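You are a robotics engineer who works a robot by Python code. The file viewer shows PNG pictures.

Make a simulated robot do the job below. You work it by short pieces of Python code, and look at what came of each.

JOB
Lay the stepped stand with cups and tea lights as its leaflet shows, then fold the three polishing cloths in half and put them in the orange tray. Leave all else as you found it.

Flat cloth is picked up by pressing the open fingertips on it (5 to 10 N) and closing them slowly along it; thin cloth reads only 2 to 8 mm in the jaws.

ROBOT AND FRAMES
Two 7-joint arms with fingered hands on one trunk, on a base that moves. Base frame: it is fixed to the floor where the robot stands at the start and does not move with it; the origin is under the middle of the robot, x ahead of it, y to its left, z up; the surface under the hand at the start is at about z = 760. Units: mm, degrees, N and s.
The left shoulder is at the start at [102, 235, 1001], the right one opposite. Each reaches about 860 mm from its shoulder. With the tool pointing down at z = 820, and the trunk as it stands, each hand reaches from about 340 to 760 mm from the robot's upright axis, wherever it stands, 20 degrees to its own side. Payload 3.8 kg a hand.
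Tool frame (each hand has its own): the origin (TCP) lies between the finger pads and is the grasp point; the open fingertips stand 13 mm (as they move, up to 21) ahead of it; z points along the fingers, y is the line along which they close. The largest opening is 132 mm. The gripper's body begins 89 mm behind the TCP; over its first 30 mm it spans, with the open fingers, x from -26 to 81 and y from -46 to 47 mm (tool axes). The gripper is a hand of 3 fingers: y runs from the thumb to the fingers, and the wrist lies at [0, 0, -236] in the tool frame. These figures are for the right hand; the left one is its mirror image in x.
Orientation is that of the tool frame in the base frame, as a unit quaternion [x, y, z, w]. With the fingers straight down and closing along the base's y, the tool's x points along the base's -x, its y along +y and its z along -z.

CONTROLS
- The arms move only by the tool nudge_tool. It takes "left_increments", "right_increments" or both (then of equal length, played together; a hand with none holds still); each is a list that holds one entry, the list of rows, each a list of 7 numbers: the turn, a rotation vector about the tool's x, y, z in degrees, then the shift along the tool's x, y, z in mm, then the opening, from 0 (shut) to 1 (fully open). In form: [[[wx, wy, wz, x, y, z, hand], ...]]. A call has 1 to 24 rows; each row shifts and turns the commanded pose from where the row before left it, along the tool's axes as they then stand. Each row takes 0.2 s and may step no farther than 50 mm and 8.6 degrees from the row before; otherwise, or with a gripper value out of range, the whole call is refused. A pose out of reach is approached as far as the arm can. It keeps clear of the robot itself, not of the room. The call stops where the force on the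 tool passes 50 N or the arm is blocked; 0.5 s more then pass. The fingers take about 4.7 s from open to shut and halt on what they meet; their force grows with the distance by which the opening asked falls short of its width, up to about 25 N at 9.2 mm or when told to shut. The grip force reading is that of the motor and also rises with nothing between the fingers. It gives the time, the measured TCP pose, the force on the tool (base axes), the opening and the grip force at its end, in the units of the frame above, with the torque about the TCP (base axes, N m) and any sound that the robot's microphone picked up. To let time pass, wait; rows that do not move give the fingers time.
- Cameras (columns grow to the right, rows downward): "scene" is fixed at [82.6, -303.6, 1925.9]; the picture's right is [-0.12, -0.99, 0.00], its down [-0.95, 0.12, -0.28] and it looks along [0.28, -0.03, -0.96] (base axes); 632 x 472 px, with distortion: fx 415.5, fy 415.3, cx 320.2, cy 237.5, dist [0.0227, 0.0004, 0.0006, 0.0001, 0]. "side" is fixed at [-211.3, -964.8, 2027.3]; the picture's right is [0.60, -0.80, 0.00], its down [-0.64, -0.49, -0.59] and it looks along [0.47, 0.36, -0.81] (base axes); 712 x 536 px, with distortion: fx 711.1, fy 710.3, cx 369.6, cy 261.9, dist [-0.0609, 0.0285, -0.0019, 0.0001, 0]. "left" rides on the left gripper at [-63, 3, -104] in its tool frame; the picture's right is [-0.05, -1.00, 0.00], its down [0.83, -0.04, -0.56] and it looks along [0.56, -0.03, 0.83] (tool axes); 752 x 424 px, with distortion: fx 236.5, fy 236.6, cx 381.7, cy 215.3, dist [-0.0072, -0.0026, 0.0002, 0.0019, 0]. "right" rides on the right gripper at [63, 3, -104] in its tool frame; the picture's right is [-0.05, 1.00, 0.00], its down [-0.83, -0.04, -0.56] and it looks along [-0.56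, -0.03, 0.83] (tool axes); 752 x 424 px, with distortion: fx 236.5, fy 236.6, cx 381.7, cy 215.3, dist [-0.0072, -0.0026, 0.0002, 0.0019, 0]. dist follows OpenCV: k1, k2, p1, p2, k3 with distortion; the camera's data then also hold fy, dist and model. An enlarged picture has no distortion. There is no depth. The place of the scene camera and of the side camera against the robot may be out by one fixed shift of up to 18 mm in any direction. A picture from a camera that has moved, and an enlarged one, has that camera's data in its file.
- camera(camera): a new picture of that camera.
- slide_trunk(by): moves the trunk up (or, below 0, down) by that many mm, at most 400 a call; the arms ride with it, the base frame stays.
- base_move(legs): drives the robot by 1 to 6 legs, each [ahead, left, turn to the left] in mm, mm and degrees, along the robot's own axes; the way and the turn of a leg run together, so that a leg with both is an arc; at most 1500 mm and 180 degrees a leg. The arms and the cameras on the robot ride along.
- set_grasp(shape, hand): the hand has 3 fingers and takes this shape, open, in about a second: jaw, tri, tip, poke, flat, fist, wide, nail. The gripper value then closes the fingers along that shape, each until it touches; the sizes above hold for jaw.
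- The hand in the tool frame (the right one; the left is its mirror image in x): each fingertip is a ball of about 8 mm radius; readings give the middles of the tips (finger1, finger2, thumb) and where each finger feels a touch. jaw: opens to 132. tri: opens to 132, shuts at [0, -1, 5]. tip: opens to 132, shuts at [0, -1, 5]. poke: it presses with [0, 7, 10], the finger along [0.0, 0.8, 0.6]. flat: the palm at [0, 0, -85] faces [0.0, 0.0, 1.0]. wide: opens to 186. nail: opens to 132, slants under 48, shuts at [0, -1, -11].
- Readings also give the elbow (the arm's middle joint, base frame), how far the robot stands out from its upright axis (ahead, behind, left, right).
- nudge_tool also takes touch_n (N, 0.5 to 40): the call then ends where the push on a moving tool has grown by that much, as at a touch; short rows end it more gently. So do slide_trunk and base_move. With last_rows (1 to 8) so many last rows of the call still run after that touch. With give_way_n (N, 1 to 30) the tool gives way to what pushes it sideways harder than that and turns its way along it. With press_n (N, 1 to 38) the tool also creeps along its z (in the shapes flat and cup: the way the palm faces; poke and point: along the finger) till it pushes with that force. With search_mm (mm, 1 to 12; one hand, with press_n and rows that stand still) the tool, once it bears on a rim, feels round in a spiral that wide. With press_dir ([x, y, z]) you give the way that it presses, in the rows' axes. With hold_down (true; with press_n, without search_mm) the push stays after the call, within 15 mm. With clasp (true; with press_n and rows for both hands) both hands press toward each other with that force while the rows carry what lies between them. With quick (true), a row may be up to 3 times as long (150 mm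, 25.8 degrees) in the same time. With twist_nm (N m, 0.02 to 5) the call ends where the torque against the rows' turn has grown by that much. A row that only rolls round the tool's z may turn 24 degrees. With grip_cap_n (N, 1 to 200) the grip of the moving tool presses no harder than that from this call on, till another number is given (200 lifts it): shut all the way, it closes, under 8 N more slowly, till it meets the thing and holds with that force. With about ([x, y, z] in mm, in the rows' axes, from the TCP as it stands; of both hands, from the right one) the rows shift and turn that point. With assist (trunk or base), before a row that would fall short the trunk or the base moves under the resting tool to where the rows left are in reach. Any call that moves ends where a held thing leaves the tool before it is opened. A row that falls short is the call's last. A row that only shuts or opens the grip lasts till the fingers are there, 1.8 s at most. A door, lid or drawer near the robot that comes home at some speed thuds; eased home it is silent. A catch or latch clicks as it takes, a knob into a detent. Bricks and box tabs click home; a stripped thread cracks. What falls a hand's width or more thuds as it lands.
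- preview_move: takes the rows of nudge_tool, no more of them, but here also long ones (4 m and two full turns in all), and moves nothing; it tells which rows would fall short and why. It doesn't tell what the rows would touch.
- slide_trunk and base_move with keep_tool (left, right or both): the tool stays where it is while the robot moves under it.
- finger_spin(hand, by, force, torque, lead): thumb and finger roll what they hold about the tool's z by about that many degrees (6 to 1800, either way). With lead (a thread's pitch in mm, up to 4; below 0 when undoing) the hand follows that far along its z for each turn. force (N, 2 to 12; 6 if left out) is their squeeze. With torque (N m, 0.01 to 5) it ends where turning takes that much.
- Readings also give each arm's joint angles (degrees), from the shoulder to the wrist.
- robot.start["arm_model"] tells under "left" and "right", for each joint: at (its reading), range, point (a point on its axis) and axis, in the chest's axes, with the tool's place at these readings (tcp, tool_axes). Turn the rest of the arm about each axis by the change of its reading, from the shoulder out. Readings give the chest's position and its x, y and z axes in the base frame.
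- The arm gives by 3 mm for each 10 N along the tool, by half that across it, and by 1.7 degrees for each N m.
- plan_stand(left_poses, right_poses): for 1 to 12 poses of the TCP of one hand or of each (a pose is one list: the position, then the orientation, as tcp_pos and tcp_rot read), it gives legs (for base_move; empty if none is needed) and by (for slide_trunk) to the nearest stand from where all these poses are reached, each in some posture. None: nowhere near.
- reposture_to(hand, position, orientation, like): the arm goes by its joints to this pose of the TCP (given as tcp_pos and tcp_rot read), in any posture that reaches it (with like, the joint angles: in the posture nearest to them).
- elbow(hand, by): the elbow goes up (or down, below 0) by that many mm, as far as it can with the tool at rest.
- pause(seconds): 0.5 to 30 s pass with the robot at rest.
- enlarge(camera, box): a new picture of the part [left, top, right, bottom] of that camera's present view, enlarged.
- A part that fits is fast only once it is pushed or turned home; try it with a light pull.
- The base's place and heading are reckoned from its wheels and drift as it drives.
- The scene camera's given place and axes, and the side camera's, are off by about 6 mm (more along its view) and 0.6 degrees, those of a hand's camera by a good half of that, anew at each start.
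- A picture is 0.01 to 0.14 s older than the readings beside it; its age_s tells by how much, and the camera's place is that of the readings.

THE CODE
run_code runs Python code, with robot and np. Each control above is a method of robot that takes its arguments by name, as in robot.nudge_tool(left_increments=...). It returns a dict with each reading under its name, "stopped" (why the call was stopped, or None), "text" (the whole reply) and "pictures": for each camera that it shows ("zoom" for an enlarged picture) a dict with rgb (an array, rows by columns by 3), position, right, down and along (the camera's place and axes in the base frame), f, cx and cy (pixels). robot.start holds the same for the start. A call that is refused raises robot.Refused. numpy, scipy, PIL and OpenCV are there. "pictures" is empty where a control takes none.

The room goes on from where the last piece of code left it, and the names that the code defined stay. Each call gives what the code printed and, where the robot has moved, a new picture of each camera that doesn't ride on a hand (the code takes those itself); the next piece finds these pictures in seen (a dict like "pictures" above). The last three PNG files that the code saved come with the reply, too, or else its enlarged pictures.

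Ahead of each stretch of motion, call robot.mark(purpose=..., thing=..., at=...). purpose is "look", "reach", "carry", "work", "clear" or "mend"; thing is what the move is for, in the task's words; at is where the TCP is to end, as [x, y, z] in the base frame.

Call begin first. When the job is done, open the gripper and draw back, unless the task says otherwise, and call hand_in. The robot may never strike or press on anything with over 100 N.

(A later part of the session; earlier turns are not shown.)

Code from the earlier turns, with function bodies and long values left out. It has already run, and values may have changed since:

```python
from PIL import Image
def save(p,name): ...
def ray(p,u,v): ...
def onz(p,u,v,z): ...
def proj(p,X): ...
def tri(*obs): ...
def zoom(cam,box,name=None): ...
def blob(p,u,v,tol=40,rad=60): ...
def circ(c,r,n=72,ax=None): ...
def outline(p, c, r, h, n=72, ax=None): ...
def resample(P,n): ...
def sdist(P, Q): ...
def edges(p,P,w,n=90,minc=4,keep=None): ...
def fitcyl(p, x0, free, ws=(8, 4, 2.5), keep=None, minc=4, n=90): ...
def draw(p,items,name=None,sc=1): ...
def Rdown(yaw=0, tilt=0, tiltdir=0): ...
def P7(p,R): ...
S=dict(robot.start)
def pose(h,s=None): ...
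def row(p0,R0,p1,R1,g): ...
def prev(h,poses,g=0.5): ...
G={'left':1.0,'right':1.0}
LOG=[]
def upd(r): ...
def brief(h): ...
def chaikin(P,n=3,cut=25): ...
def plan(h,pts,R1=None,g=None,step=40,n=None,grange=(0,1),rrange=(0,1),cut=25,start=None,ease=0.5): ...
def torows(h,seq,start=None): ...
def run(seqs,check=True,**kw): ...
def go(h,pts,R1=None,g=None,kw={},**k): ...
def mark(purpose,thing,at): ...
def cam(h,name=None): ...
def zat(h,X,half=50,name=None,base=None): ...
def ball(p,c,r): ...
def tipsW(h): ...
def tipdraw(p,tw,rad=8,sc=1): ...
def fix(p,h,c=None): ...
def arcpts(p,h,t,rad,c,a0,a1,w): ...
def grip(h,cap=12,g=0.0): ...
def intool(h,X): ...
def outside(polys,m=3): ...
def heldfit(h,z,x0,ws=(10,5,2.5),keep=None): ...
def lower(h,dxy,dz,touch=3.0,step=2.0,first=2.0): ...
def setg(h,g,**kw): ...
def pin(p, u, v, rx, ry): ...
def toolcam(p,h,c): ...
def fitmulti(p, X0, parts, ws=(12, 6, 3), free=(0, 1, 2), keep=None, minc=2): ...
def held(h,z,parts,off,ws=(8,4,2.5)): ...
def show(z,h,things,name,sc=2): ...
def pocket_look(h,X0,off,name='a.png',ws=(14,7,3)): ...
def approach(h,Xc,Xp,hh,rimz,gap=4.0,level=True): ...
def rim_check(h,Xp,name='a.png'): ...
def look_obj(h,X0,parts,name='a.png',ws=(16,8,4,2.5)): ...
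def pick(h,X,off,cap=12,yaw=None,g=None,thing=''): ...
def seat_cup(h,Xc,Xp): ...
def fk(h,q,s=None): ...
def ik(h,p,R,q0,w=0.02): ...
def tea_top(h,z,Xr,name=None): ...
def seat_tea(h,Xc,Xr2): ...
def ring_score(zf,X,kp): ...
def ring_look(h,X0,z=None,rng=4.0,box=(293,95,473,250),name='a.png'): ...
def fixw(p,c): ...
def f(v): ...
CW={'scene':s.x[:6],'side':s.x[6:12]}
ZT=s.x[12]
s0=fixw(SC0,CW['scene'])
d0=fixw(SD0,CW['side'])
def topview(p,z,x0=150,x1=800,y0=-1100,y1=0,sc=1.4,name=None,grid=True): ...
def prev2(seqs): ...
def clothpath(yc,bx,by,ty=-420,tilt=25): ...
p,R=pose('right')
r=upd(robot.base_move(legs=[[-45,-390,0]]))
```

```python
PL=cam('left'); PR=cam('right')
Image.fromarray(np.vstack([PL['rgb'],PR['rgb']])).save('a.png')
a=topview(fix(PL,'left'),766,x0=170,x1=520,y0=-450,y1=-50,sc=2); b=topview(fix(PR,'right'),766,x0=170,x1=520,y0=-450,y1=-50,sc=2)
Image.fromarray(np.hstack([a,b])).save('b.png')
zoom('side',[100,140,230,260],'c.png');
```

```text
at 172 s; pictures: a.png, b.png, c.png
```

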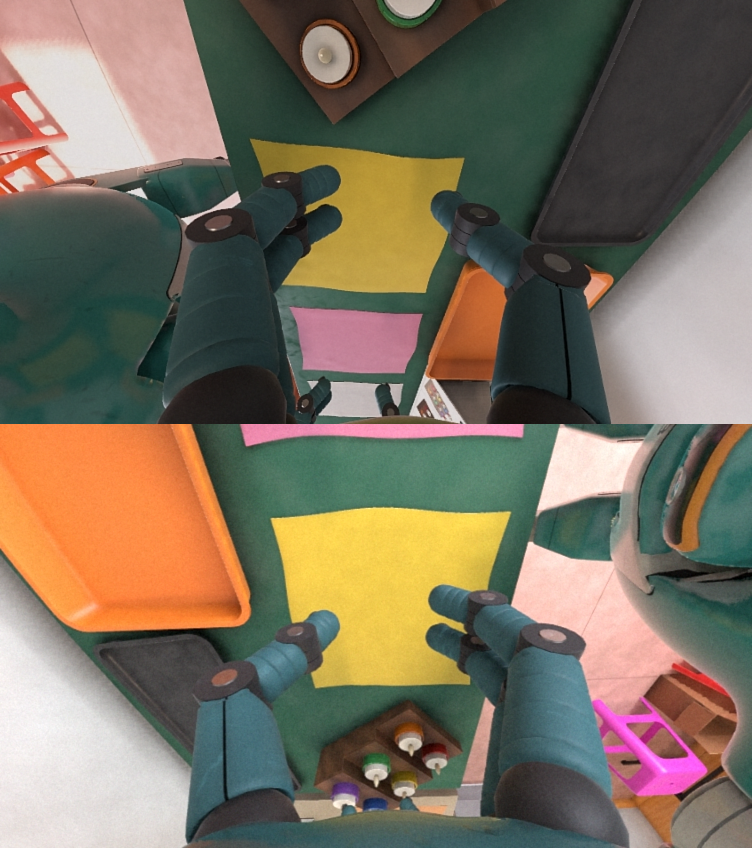

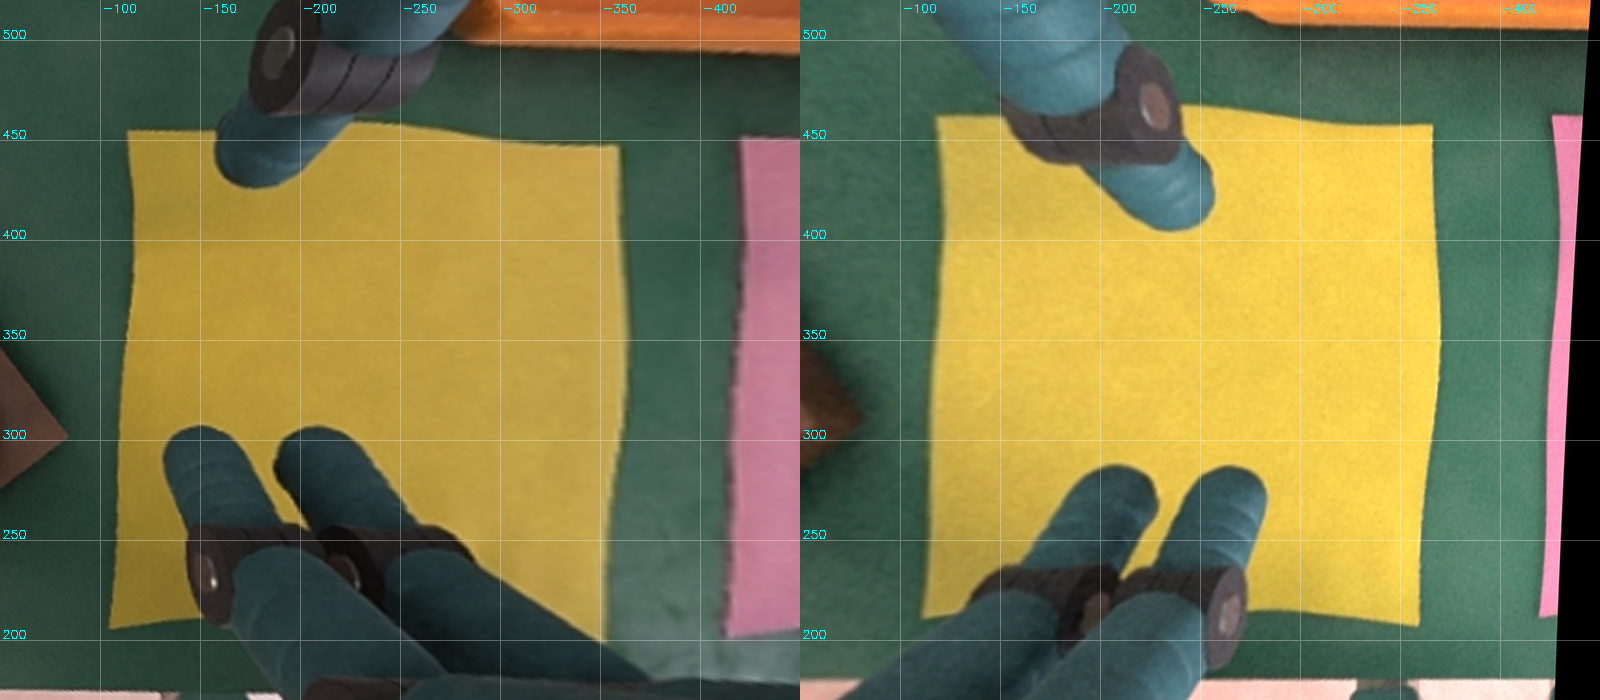

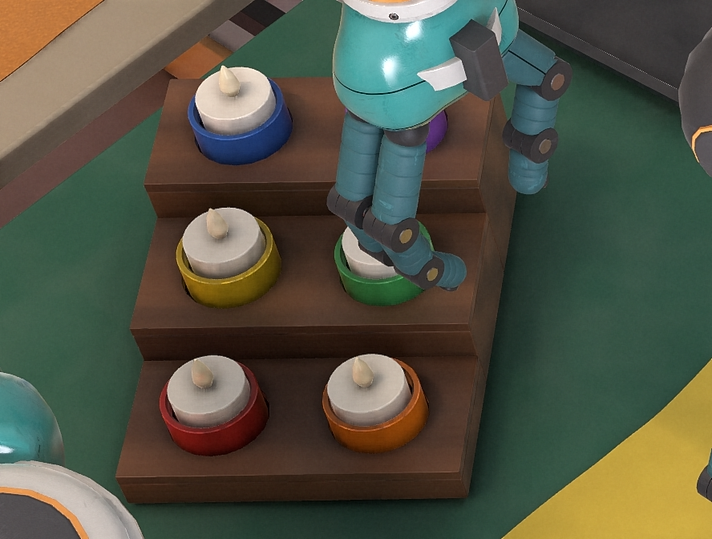

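```python
def go2(L,Rr,Rl=None,Rrr=None,g=None,kw={},step=40,n=None,**k):
    Rrr=Rl if Rrr is None else Rrr
    if n is None: n=max(len(plan('left',L,Rl,g,step=step,**k)),len(plan('right',Rr,Rrr,g,step=step,**k)))
    return run({'left':plan('left',L,Rl,g,n=n,**k),'right':plan('right',Rr,Rrr,g,n=n,**k)},**kw)
mark('reach','yellow polishing cloth',[333,-339,780])
go2([[333,-140,850],[331.5,-142,789]],[[334,-338,850],[333,-339,789]],Rdown(90),g=48/132,step=30)
print(S['left_joint angles'],S['left_elbow'],S['right_joint angles'],S['right_elbow'])
PL=cam('left'); PR=cam('right')
Image.fromarray(np.vstack([PL['rgb'],PR['rgb']])).save('a.png')
a=topview(fix(PL,'left'),767,x0=170,x1=520,y0=-450,y1=-50,sc=2); b=topview(fix(PR,'right'),767,x0=170,x1=520,y0=-450,y1=-50,sc=2)
Image.fromarray(np.hstack([a,b])).save('b.png')
```

```text
left t=173.6 p=[ 330.3 -141.3  789.3] yaw=89.8 z=[-0.003, 0.0, -1.0] F=[0.1, 0.4, 0.6] T=[-0.07, 0.02, -0.02] open=46.8 gf=0.1 tips=[[-12.0, 30.9, 6.2], [13.0, 31.9, 5.4], [-0.1, -32.9, 3.9]] stop=None
right t=173.6 p=[ 333.6 -338.8  789. ] yaw=-269.8 z=[0.004, 0.001, -1.0] F=[0.3, 0.0, 0.3] T=[-0.01, 0.05, 0.01] open=47.0 gf=0.0 tips=[[12.6, 32.0, 4.2], [-12.5, 30.2, 4.9], [-0.3, -31.9, 3.4]] stop=None
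[104.3, 93.2, -66.2, 138.9, -82.4, 84.0, 70.9] [208.1, 129.0, 1053.1] [121.3, 34.1, -73.3, 113.1, 92.3, -91.3, -74.2] [386.1, -632.9, 1016.8]
at 174 s; pictures: scene, side, a.png, b.png
```

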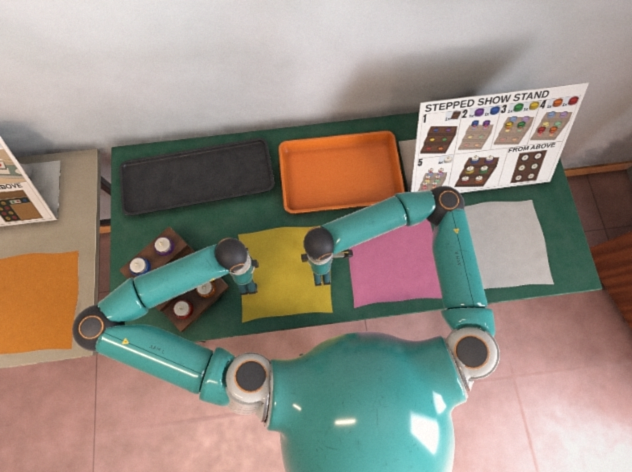

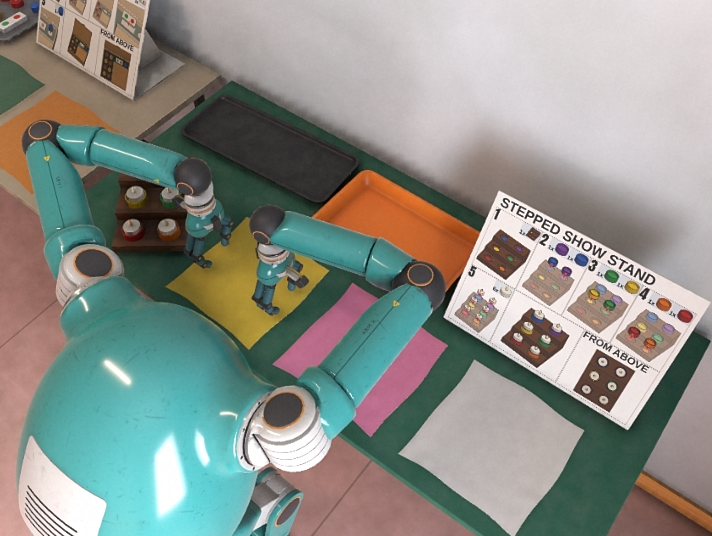

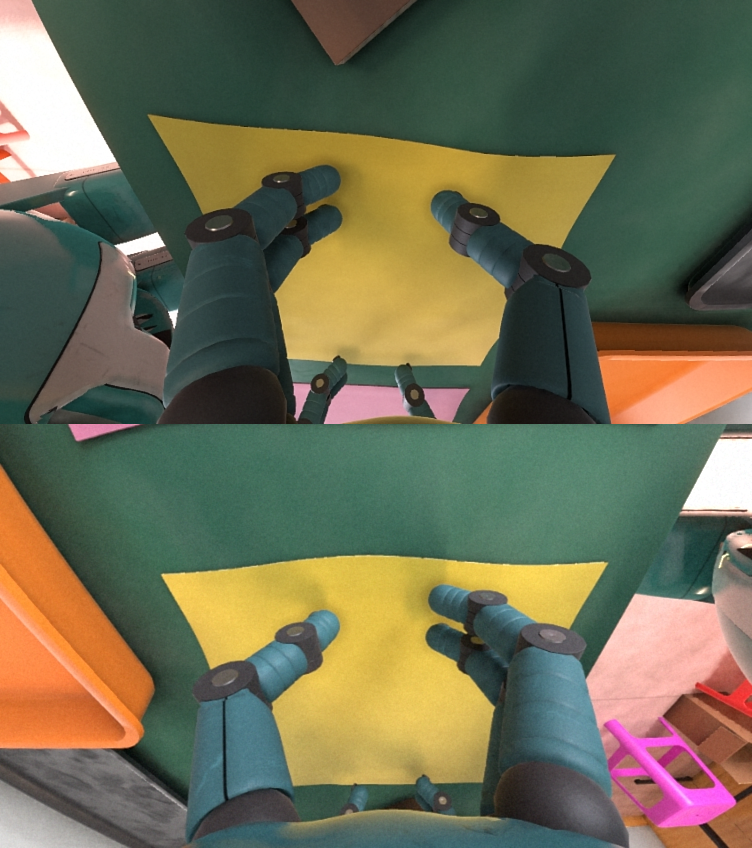

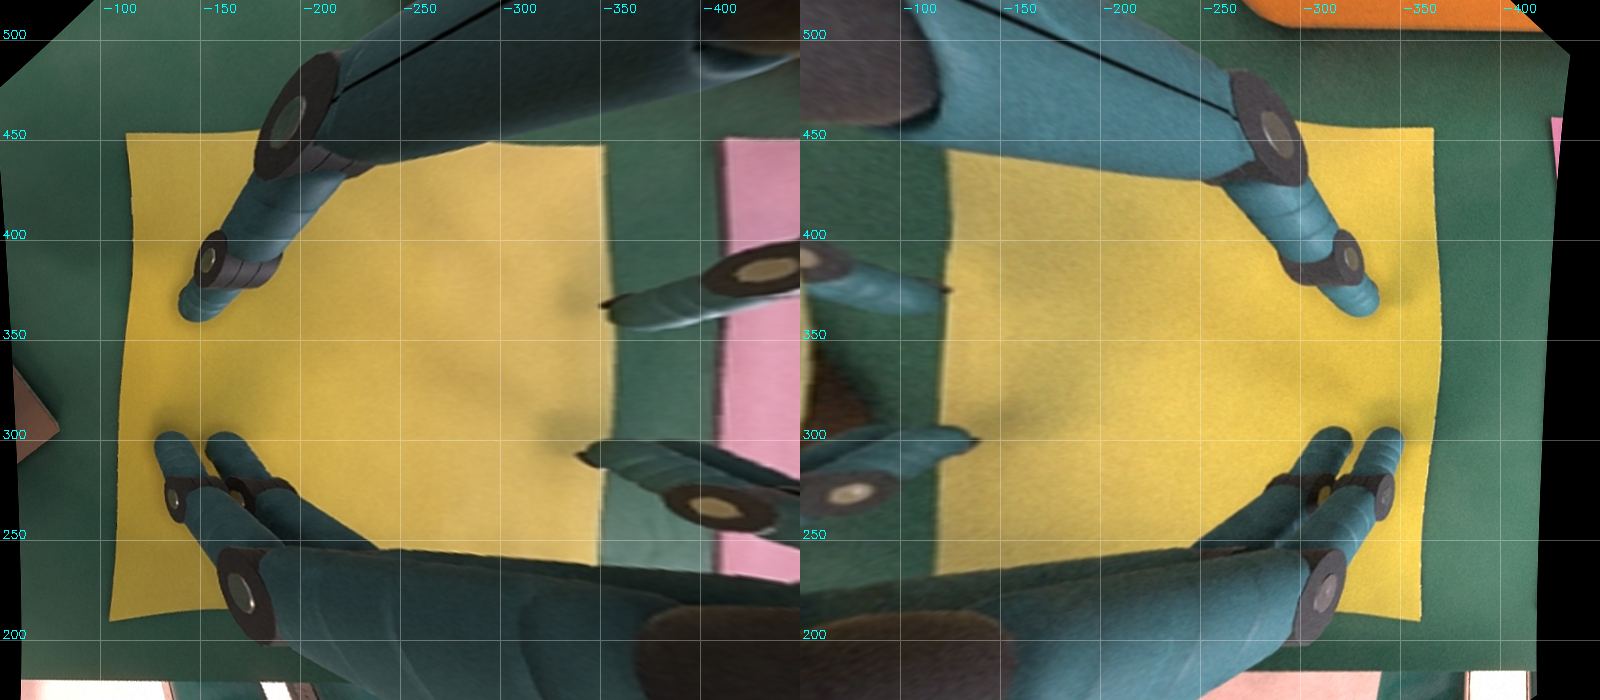

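```python
mark('work','yellow polishing cloth',[333,-339,777])
def both(rows,**kw):
    r=upd(robot.nudge_tool(left_increments=[rows],right_increments=[rows],**kw)); G['left']=G['right']=rows[-1][6]; LOG.append(r['text'])
    for h in('left','right'): print(brief(h),S.get(h+'_touch') if h+'_touch' in r else None)
    return r
g0=48/132
r=both([[0,0,0,0,0,2,g0]]*3+[[0,0,0,0,0,0,g0]]*4,press_n=7,grip_cap_n=200)
print(r['text'])
```

```text
left t=175.5 p=[ 330.7 -142.2  777. ] yaw=89.8 z=[-0.006, 0.0, -1.0] F=[0.1, 1.0, 8.0] T=[0.03, 0.2, -0.04] open=47.3 gf=0.1 tips=[[-12.9, 31.1, 4.9], [11.8, 30.3, 5.3], [-0.1, -32.9, 3.9]] stop=None None
right t=175.5 p=[ 333.3 -338.8  776.6] yaw=-269.8 z=[0.004, 0.001, -1.0] F=[1.5, -1.1, 7.7] T=[0.0, 0.27, 0.0] open=47.3 gf=0.1 tips=[[12.5, 31.5, 5.5], [-12.5, 30.2, 4.9], [0.4, -32.8, 3.9]] stop=None None
time_s: 175.5
left_tcp_pos: [330.7, -142.2, 777.0]
left_tcp_rot: [-0.706, 0.708, 0.002, -0.002]
left_ft_force: [0.1, 1.0, 8.0]
left_mean force: [-0.1, 0.93, 6.77]
left_wrist_torque: [0.03, 0.2, -0.04]
left_opening: 47.3
left_gripper_force: 0.1
left_shape: jaw
left_fingertips: [[-12.9, 31.1, 4.9], [11.8, 30.3, 5.3], [-0.1, -32.9, 3.9]]
left_joint angles: [102.6, 92.4, -67.0, 138.7, -84.5, 83.0, 71.2]
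left_elbow: [210.9, 129.0, 1048.1]
right_tcp_pos: [333.3, -338.8, 776.6]
right_tcp_rot: [0.708, -0.706, 0.001, -0.002]
right_ft_force: [1.5, -1.1, 7.7]
right_mean force: [0.84, -0.99, 7.81]
right_wrist_torque: [0.0, 0.27, 0.0]
right_opening: 47.3
right_gripper_force: 0.1
right_shape: jaw
right_fingertips: [[12.5, 31.5, 5.5], [-12.5, 30.2, 4.9], [0.4, -32.8, 3.9]]
right_joint angles: [120.0, 33.8, -74.2, 113.1, 90.7, -90.6, -74.3]
right_elbow: [385.9, -633.1, 1009.0]
left joints allow a turn about the tool's z of: [240.0, -100.0]
right joints allow a turn about the tool's z of: [240.0, -90.0]
trunk travel left (down, up): [-299.0, 183.0]
robot x, y, heading: [-42.6, -387.1, 0.2]
stands out: [480.0, 290.0, 580.0, 320.0]
chest position: [13.3, -389.1, 1000.8]
chest axes: [[0.8429, 0.0053, -0.538], [-0.0061, 1.0, 0.0002], [0.538, 0.0031, 0.8429]]
at 175 s; pictures: scene, side
```

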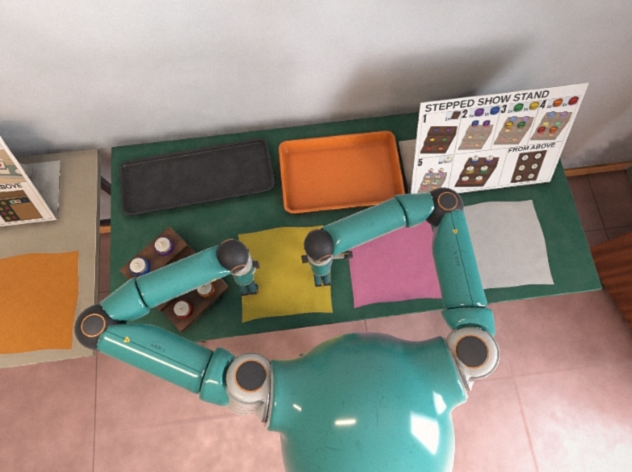

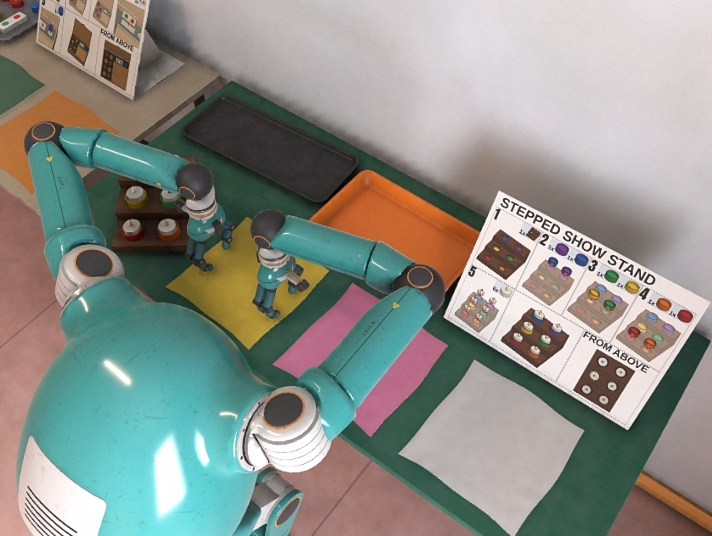

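```python
a=zoom('left',[300,335,440,415]); b=zoom('right',[320,335,460,415])
Image.fromarray(np.vstack([a['rgb'],b['rgb']])).save('a.png')
zoom('side',[175,215,315,325],'b.png');
```

```text
at 175 s; pictures: a.png, b.png
```

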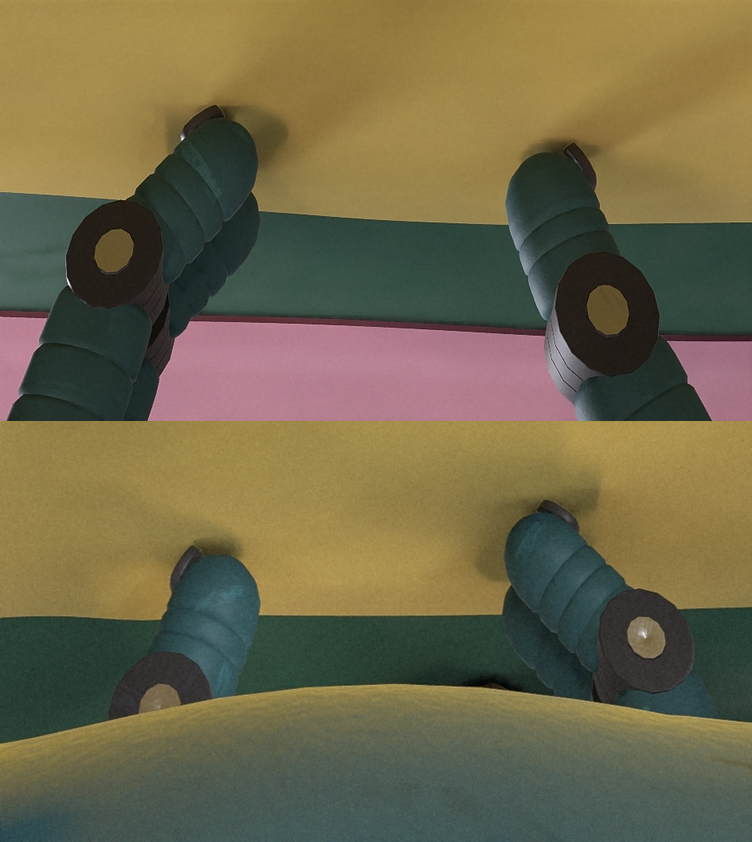

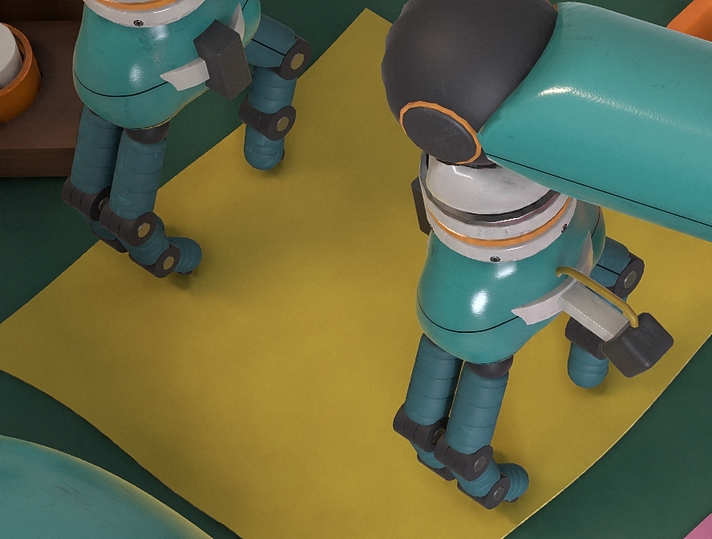

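```python
rows=[[-0.6,0,0,0,0,0,g0]]*2+[[0,0,0,0,0,0,g0]]+[[0,0,0,0,0,0,max(0,(48-4*i)/132)] for i in range(1,13)]+[[0,0,0,0,0,0,0]]*2
r=both(rows,press_n=7)
PL=zoom('left',[200,90,560,330]); PR=zoom('right',[200,90,560,330])
Image.fromarray(np.vstack([PL['rgb'],PR['rgb']])).save('a.png')
zoom('side',[160,205,340,355],'b.png');
```

```text
left t=177.4 p=[ 332.7 -142.3  776.6] yaw=-270.0 z=[-0.018, 0.001, -1.0] F=[3.5, 0.0, 5.5] T=[0.01, 0.09, -0.02] open=39.8 gf=0.1 tips=[[-12.2, 26.6, 5.9], [11.7, 27.2, 4.9], [0.3, -27.3, 3.9]] stop=stopped in row 5 (left hand): the held thing left the tool; the commanded pose is now the measured one None
right t=177.4 p=[ 332.6 -338.5  775.3] yaw=90.0 z=[-0.018, -0.001, -1.0] F=[-0.3, -0.5, 5.1] T=[-0.04, 0.11, 0.0] open=23.8 gf=5.7 tips=[[12.3, 17.4, 4.2], [-11.7, 17.4, 3.7], [-0.3, -15.7, 2.2]] stop=stopped in row 5 (left hand): the held thing left the tool; the commanded pose is now the measured one None
at 178 s; pictures: scene, side, a.png, b.png
```

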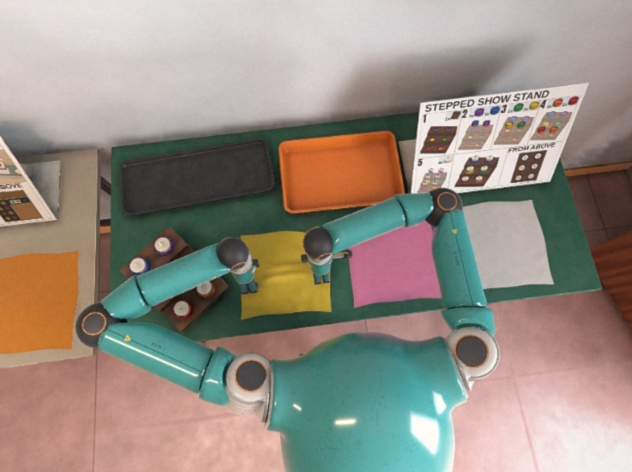

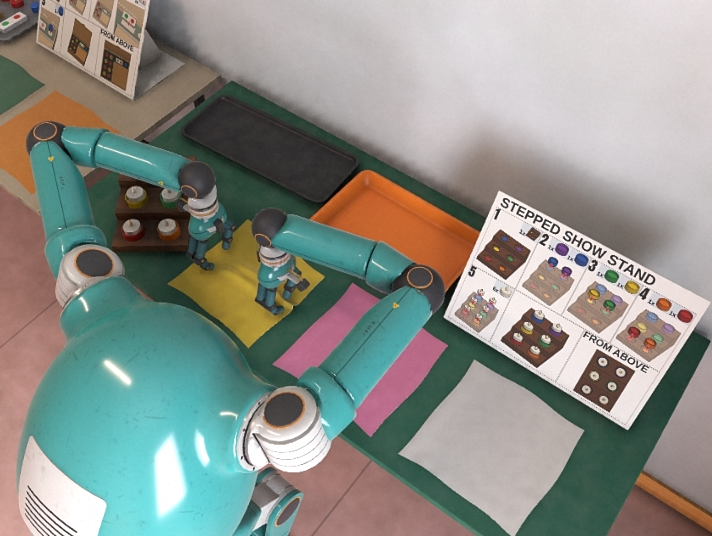

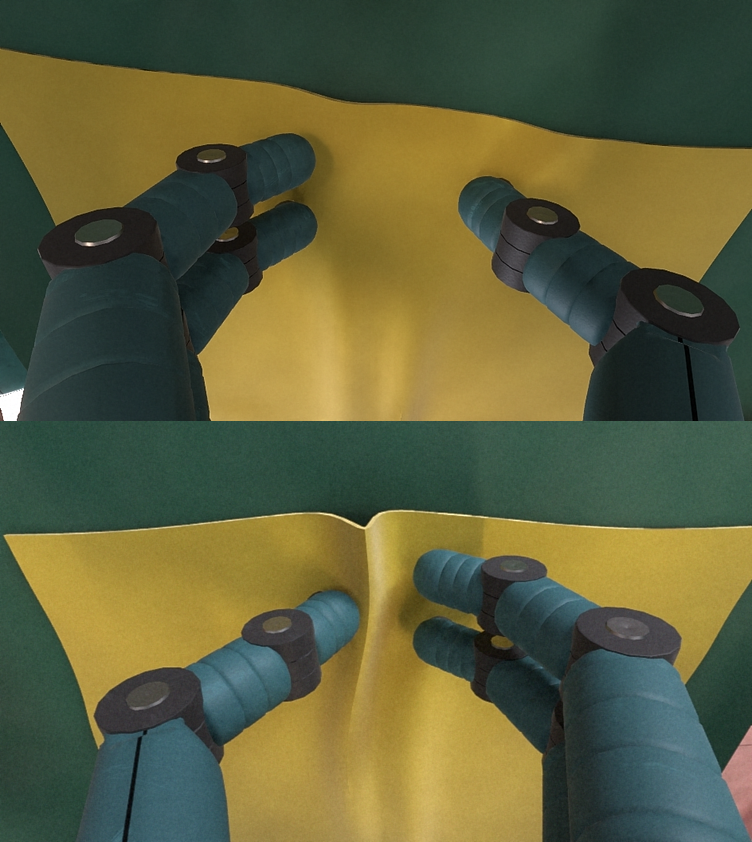

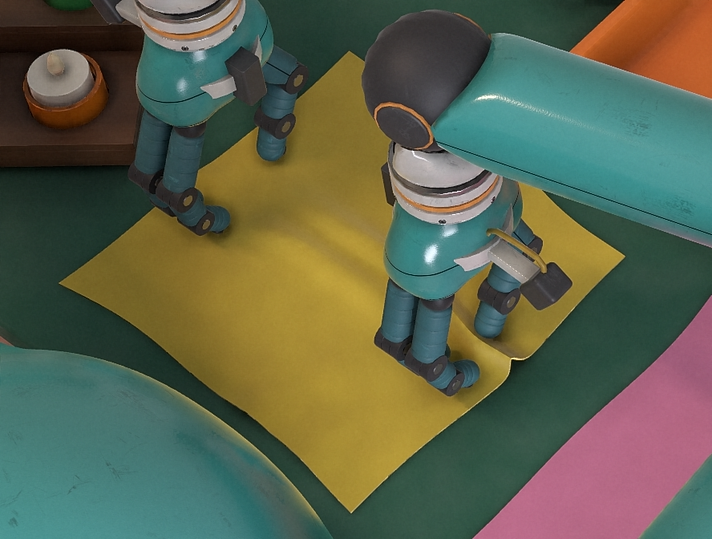

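```python
r=both([[0,0,0,0,0,0,0]]*4,press_n=7)
PL=zoom('left',[200,90,560,330]); PR=zoom('right',[200,90,560,330])
Image.fromarray(np.vstack([PL['rgb'],PR['rgb']])).save('a.png')
z=zoom('side',[160,205,340,355],'b.png')
topview(fixw(z,CW['side']),ZT,x0=170,x1=520,y0=-450,y1=-50,sc=2,name='c.png');
```

```text
left t=183.8 p=[ 330.9 -142.3  776.5] yaw=89.8 z=[-0.023, 0.006, -1.0] F=[0.2, 0.6, 6.4] T=[-0.01, 0.25, -0.01] open=41.7 gf=0.0 tips=[[-12.2, 27.8, 4.7], [11.7, 27.2, 4.9], [0.3, -27.3, 3.9]] stop=None None
right t=183.8 p=[ 332.3 -338.4  773.9] yaw=90.0 z=[-0.02, -0.003, -1.0] F=[-1.1, -0.5, 7.4] T=[-0.07, 0.14, -0.02] open=8.7 gf=24.6 tips=[[11.9, 6.7, 3.0], [-12.4, 5.7, 2.4], [-0.2, -4.1, -0.3]] stop=None None
at 184 s; pictures: scene, side, a.png, b.png, c.png
```

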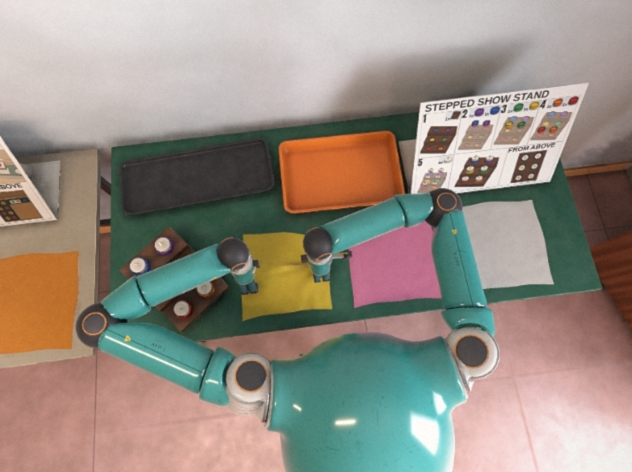

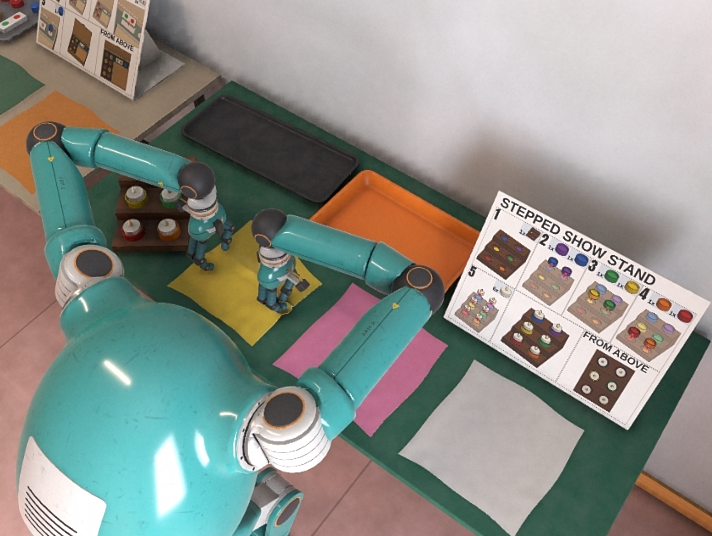

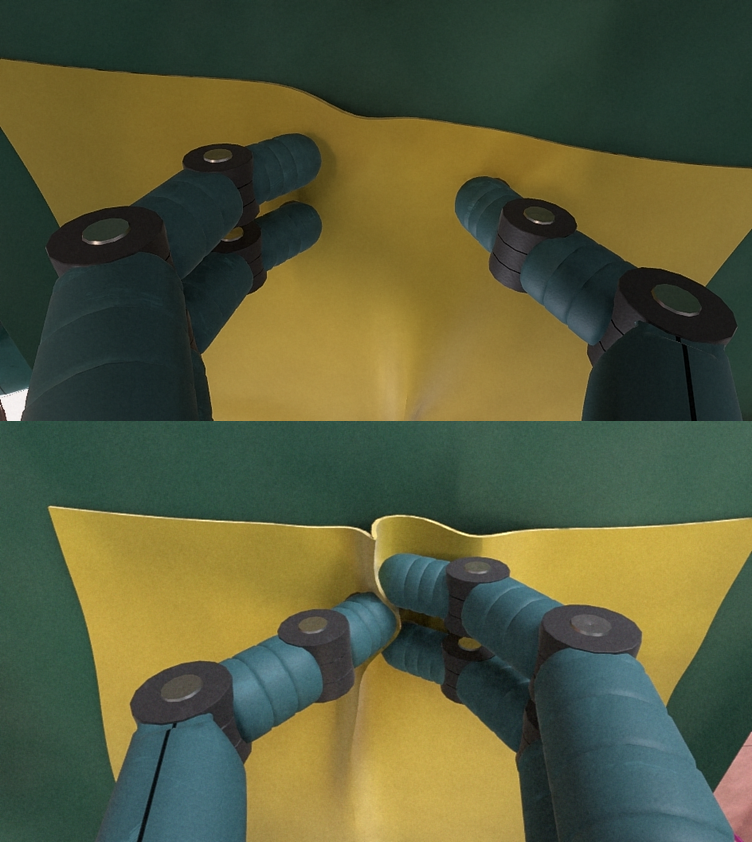

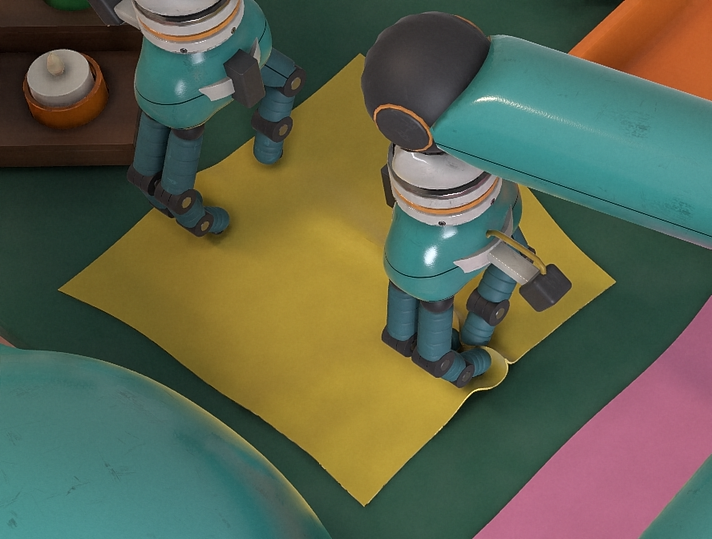

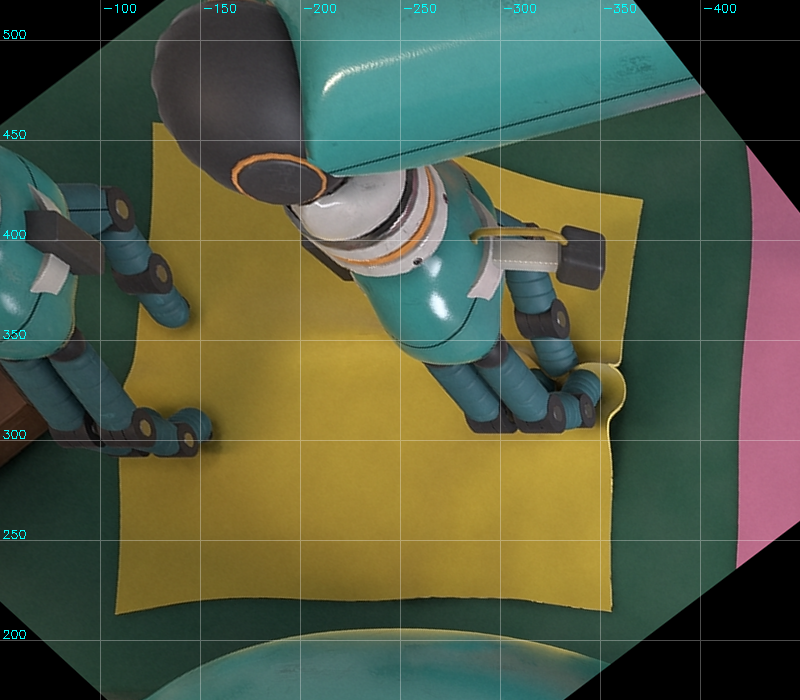

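```python
print(LOG[-2]); print('------'); print(LOG[-1])
a=zoom('left',[300,335,440,415]); b=zoom('right',[320,125,460,235])
Image.fromarray(np.vstack([a['rgb'],b['rgb']])).save('a.png')
```

```text
time_s: 177.4
left_tcp_pos: [332.7, -142.3, 776.6]
left_tcp_rot: [-0.707, 0.707, 0.007, -0.006]
left_ft_force: [3.5, 0.0, 5.5]
left_mean force: [-1.0, 0.37, 5.09]
left_wrist_torque: [0.01, 0.09, -0.02]
left_opening: 39.8
left_gripper_force: 0.1
left_shape: jaw
left_fingertips: [[-12.2, 26.6, 5.9], [11.7, 27.2, 4.9], [0.3, -27.3, 3.9]]
left_joint angles: [102.7, 91.8, -67.0, 137.9, -84.0, 83.5, 70.9]
left_elbow: [213.0, 127.8, 1046.1]
right_tcp_pos: [332.6, -338.5, 775.3]
right_tcp_rot: [-0.707, 0.707, 0.006, -0.007]
right_ft_force: [-0.3, -0.5, 5.1]
right_mean force: [0.84, -0.44, 4.47]
right_wrist_torque: [-0.04, 0.11, 0.0]
right_opening: 23.8
right_gripper_force: 5.7
right_shape: jaw
right_fingertips: [[12.3, 17.4, 4.2], [-11.7, 17.4, 3.7], [-0.3, -15.7, 2.2]]
right_joint angles: [119.7, 33.6, -74.0, 112.2, 91.7, -90.7, -74.8]
right_elbow: [386.0, -633.1, 1007.0]
left joints allow a turn about the tool's z of: [240.0, -100.0]
right joints allow a turn about the tool's z of: [250.0, -90.0]
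trunk travel left (down, up): [-299.0, 183.0]
robot x, y, heading: [-42.5, -387.1, 0.1]
stands out: [480.0, 290.0, 580.0, 320.0]
chest position: [13.6, -389.2, 1000.8]
chest axes: [[0.8428, 0.0052, -0.5382], [-0.006, 1.0, 0.0002], [0.5382, 0.003, 0.8428]]
stopped in row 5 (left hand): the held thing left the tool; the commanded pose is now the measured one
------
time_s: 183.8
left_tcp_pos: [330.9, -142.3, 776.5]
left_tcp_rot: [-0.706, 0.708, 0.01, -0.006]
left_ft_force: [0.2, 0.6, 6.4]
left_mean force: [-0.25, 0.65, 7.17]
left_wrist_torque: [-0.01, 0.25, -0.01]
left_opening: 41.7
left_gripper_force: 0.0
left_shape: jaw
left_fingertips: [[-12.2, 27.8, 4.7], [11.7, 27.2, 4.9], [0.3, -27.3, 3.9]]
left_joint angles: [102.5, 91.7, -66.8, 138.0, -83.9, 83.8, 71.0]
left_elbow: [214.0, 127.0, 1045.9]
right_tcp_pos: [332.3, -338.4, 773.9]
right_tcp_rot: [-0.707, 0.707, 0.006, -0.008]
right_ft_force: [-1.1, -0.5, 7.4]
right_mean force: [-0.84, -0.56, 7.28]
right_wrist_torque: [-0.07, 0.14, -0.02]
right_opening: 8.7
right_gripper_force: 24.6
right_shape: jaw
right_fingertips: [[11.9, 6.7, 3.0], [-12.4, 5.7, 2.4], [-0.2, -4.1, -0.3]]
right_joint angles: [119.6, 33.5, -74.1, 112.0, 91.6, -90.7, -74.9]
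right_elbow: [386.0, -631.7, 1006.0]
left joints allow a turn about the tool's z of: [240.0, -100.0]
right joints allow a turn about the tool's z of: [250.0, -90.0]
trunk travel left (down, up): [-299.0, 183.0]
robot x, y, heading: [-42.6, -387.1, 0.2]
stands out: [480.0, 290.0, 580.0, 320.0]
chest position: [13.0, -388.9, 1000.8]
chest axes: [[0.843, 0.0053, -0.5379], [-0.0061, 1.0, 0.0002], [0.5379, 0.0031, 0.843]]
at 184 s; pictures: a.png
```

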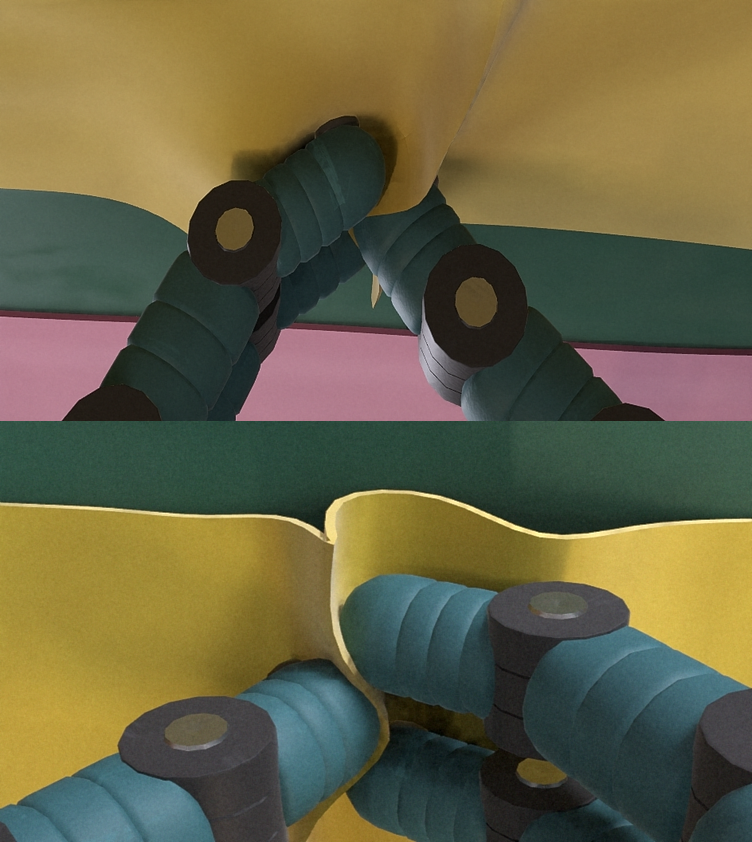

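```python
r=upd(robot.nudge_tool(left_increments=[[[0,0,0,0,0,0,46/132],[0,0,0,0,0,0,0],[0,0,0,0,0,0,0]]],press_n=7)); LOG.append(r['text']); G['left']=0
print(brief('left')); print(brief('right'))
PL=zoom('left',[200,90,560,330]); PR=zoom('right',[200,90,560,330])
Image.fromarray(np.vstack([PL['rgb'],PR['rgb']])).save('a.png')
z=zoom('side',[160,205,340,355],'b.png')
topview(fixw(z,CW['side']),ZT,x0=170,x1=520,y0=-450,y1=-50,sc=2,name='c.png');
```

```text
left t=186.8 p=[ 330.8 -142.4  776. ] yaw=89.9 z=[-0.021, 0.001, -1.0] F=[0.3, 0.6, 5.2] T=[-0.08, 0.01, 0.0] open=8.4 gf=24.6 tips=[[-12.8, 17.7, 3.7], [12.0, 14.0, 3.9], [-0.4, 0.5, 0.9]] stop=None
right t=186.8 p=[ 332.3 -338.4  773.9] yaw=90.0 z=[-0.02, -0.003, -1.0] F=[-1.1, -0.8, 7.7] T=[-0.07, 0.14, -0.01] open=8.7 gf=24.9 tips=[[11.9, 6.7, 3.0], [-12.4, 5.7, 2.4], [-0.2, -4.1, -0.3]] stop=None
at 187 s; pictures: scene, side, a.png, b.png, c.png
```

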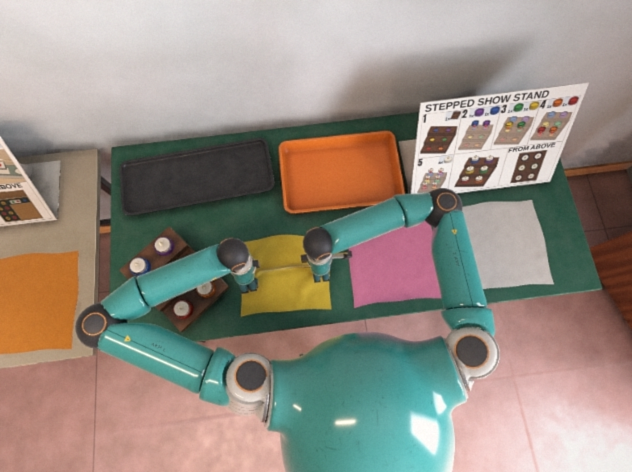

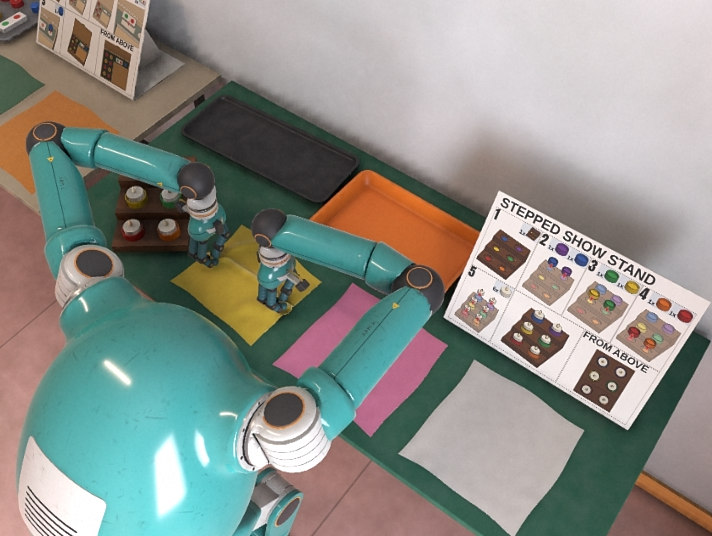

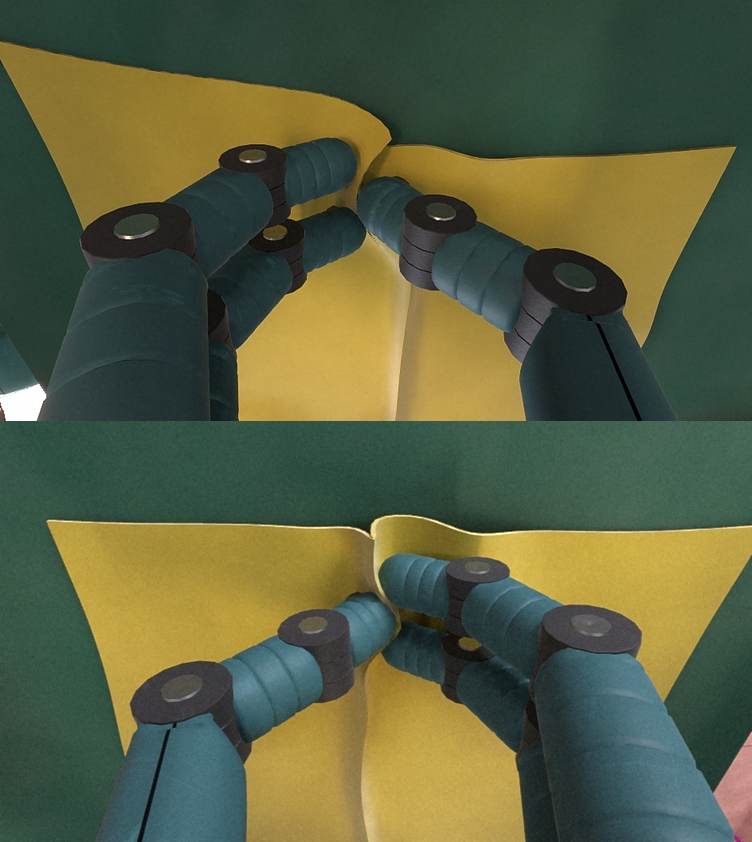

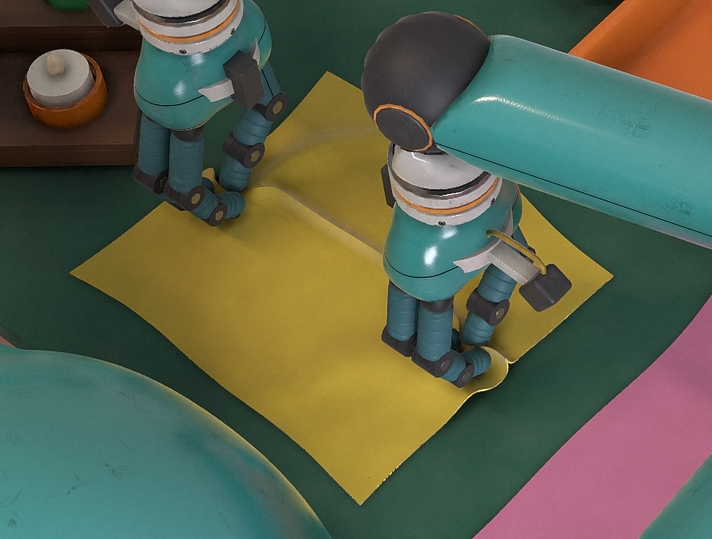

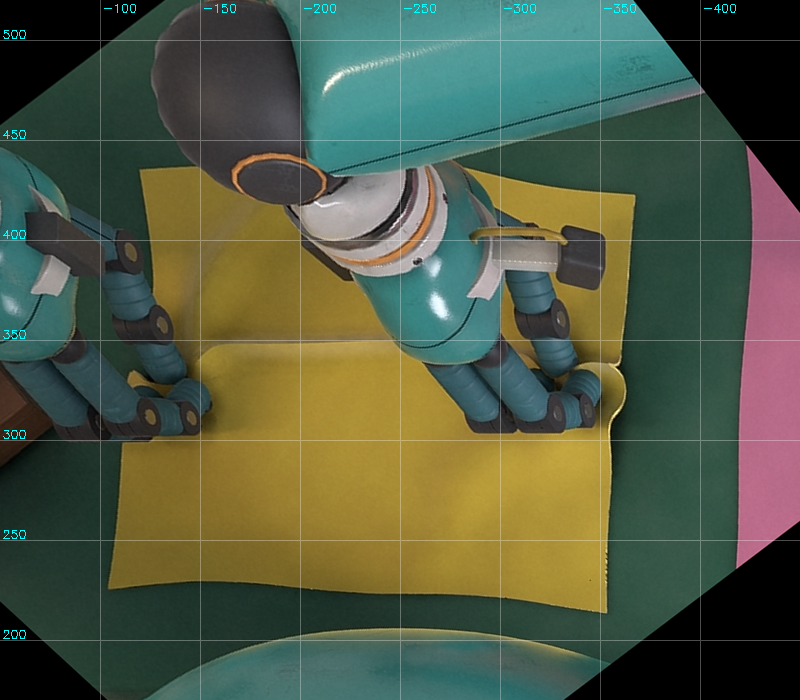

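```python
pl,_=pose('left'); pr,_=pose('right')
mark('work','yellow polishing cloth',pr+[0,0,150])
r=go2([pl+[4,0,150]],[pr+[0,0,152]],Rdown(90),step=16,ease=0.8)
PL=cam('left'); PR=cam('right')
Image.fromarray(np.vstack([PL['rgb'],PR['rgb']])).save('a.png')
z=zoom('side',[150,170,350,350],'b.png'); zoom('scene',[215,200,355,325],'c.png');
```

```text
left t=190.0 p=[ 335.5 -142.5  924.5] yaw=89.8 z=[-0.001, -0.001, -1.0] F=[0.2, -1.2, 0.2] T=[0.03, 0.01, -0.01] open=0.0 gf=25.3 tips=[[-12.2, 9.7, 2.4], [12.0, 8.8, 4.3], [0.4, 5.0, 0.4]] stop=None
right t=190.0 p=[ 332.2 -338.3  923.1] yaw=90.0 z=[-0.003, -0.003, -1.0] F=[-0.1, 1.2, -0.5] T=[-0.03, 0.0, 0.02] open=3.4 gf=25.4 tips=[[11.8, 6.1, 4.1], [-11.5, 5.5, 4.0], [-0.2, -5.2, 0.8]] stop=None
at 192 s; pictures: scene, side, a.png, b.png, c.png
```

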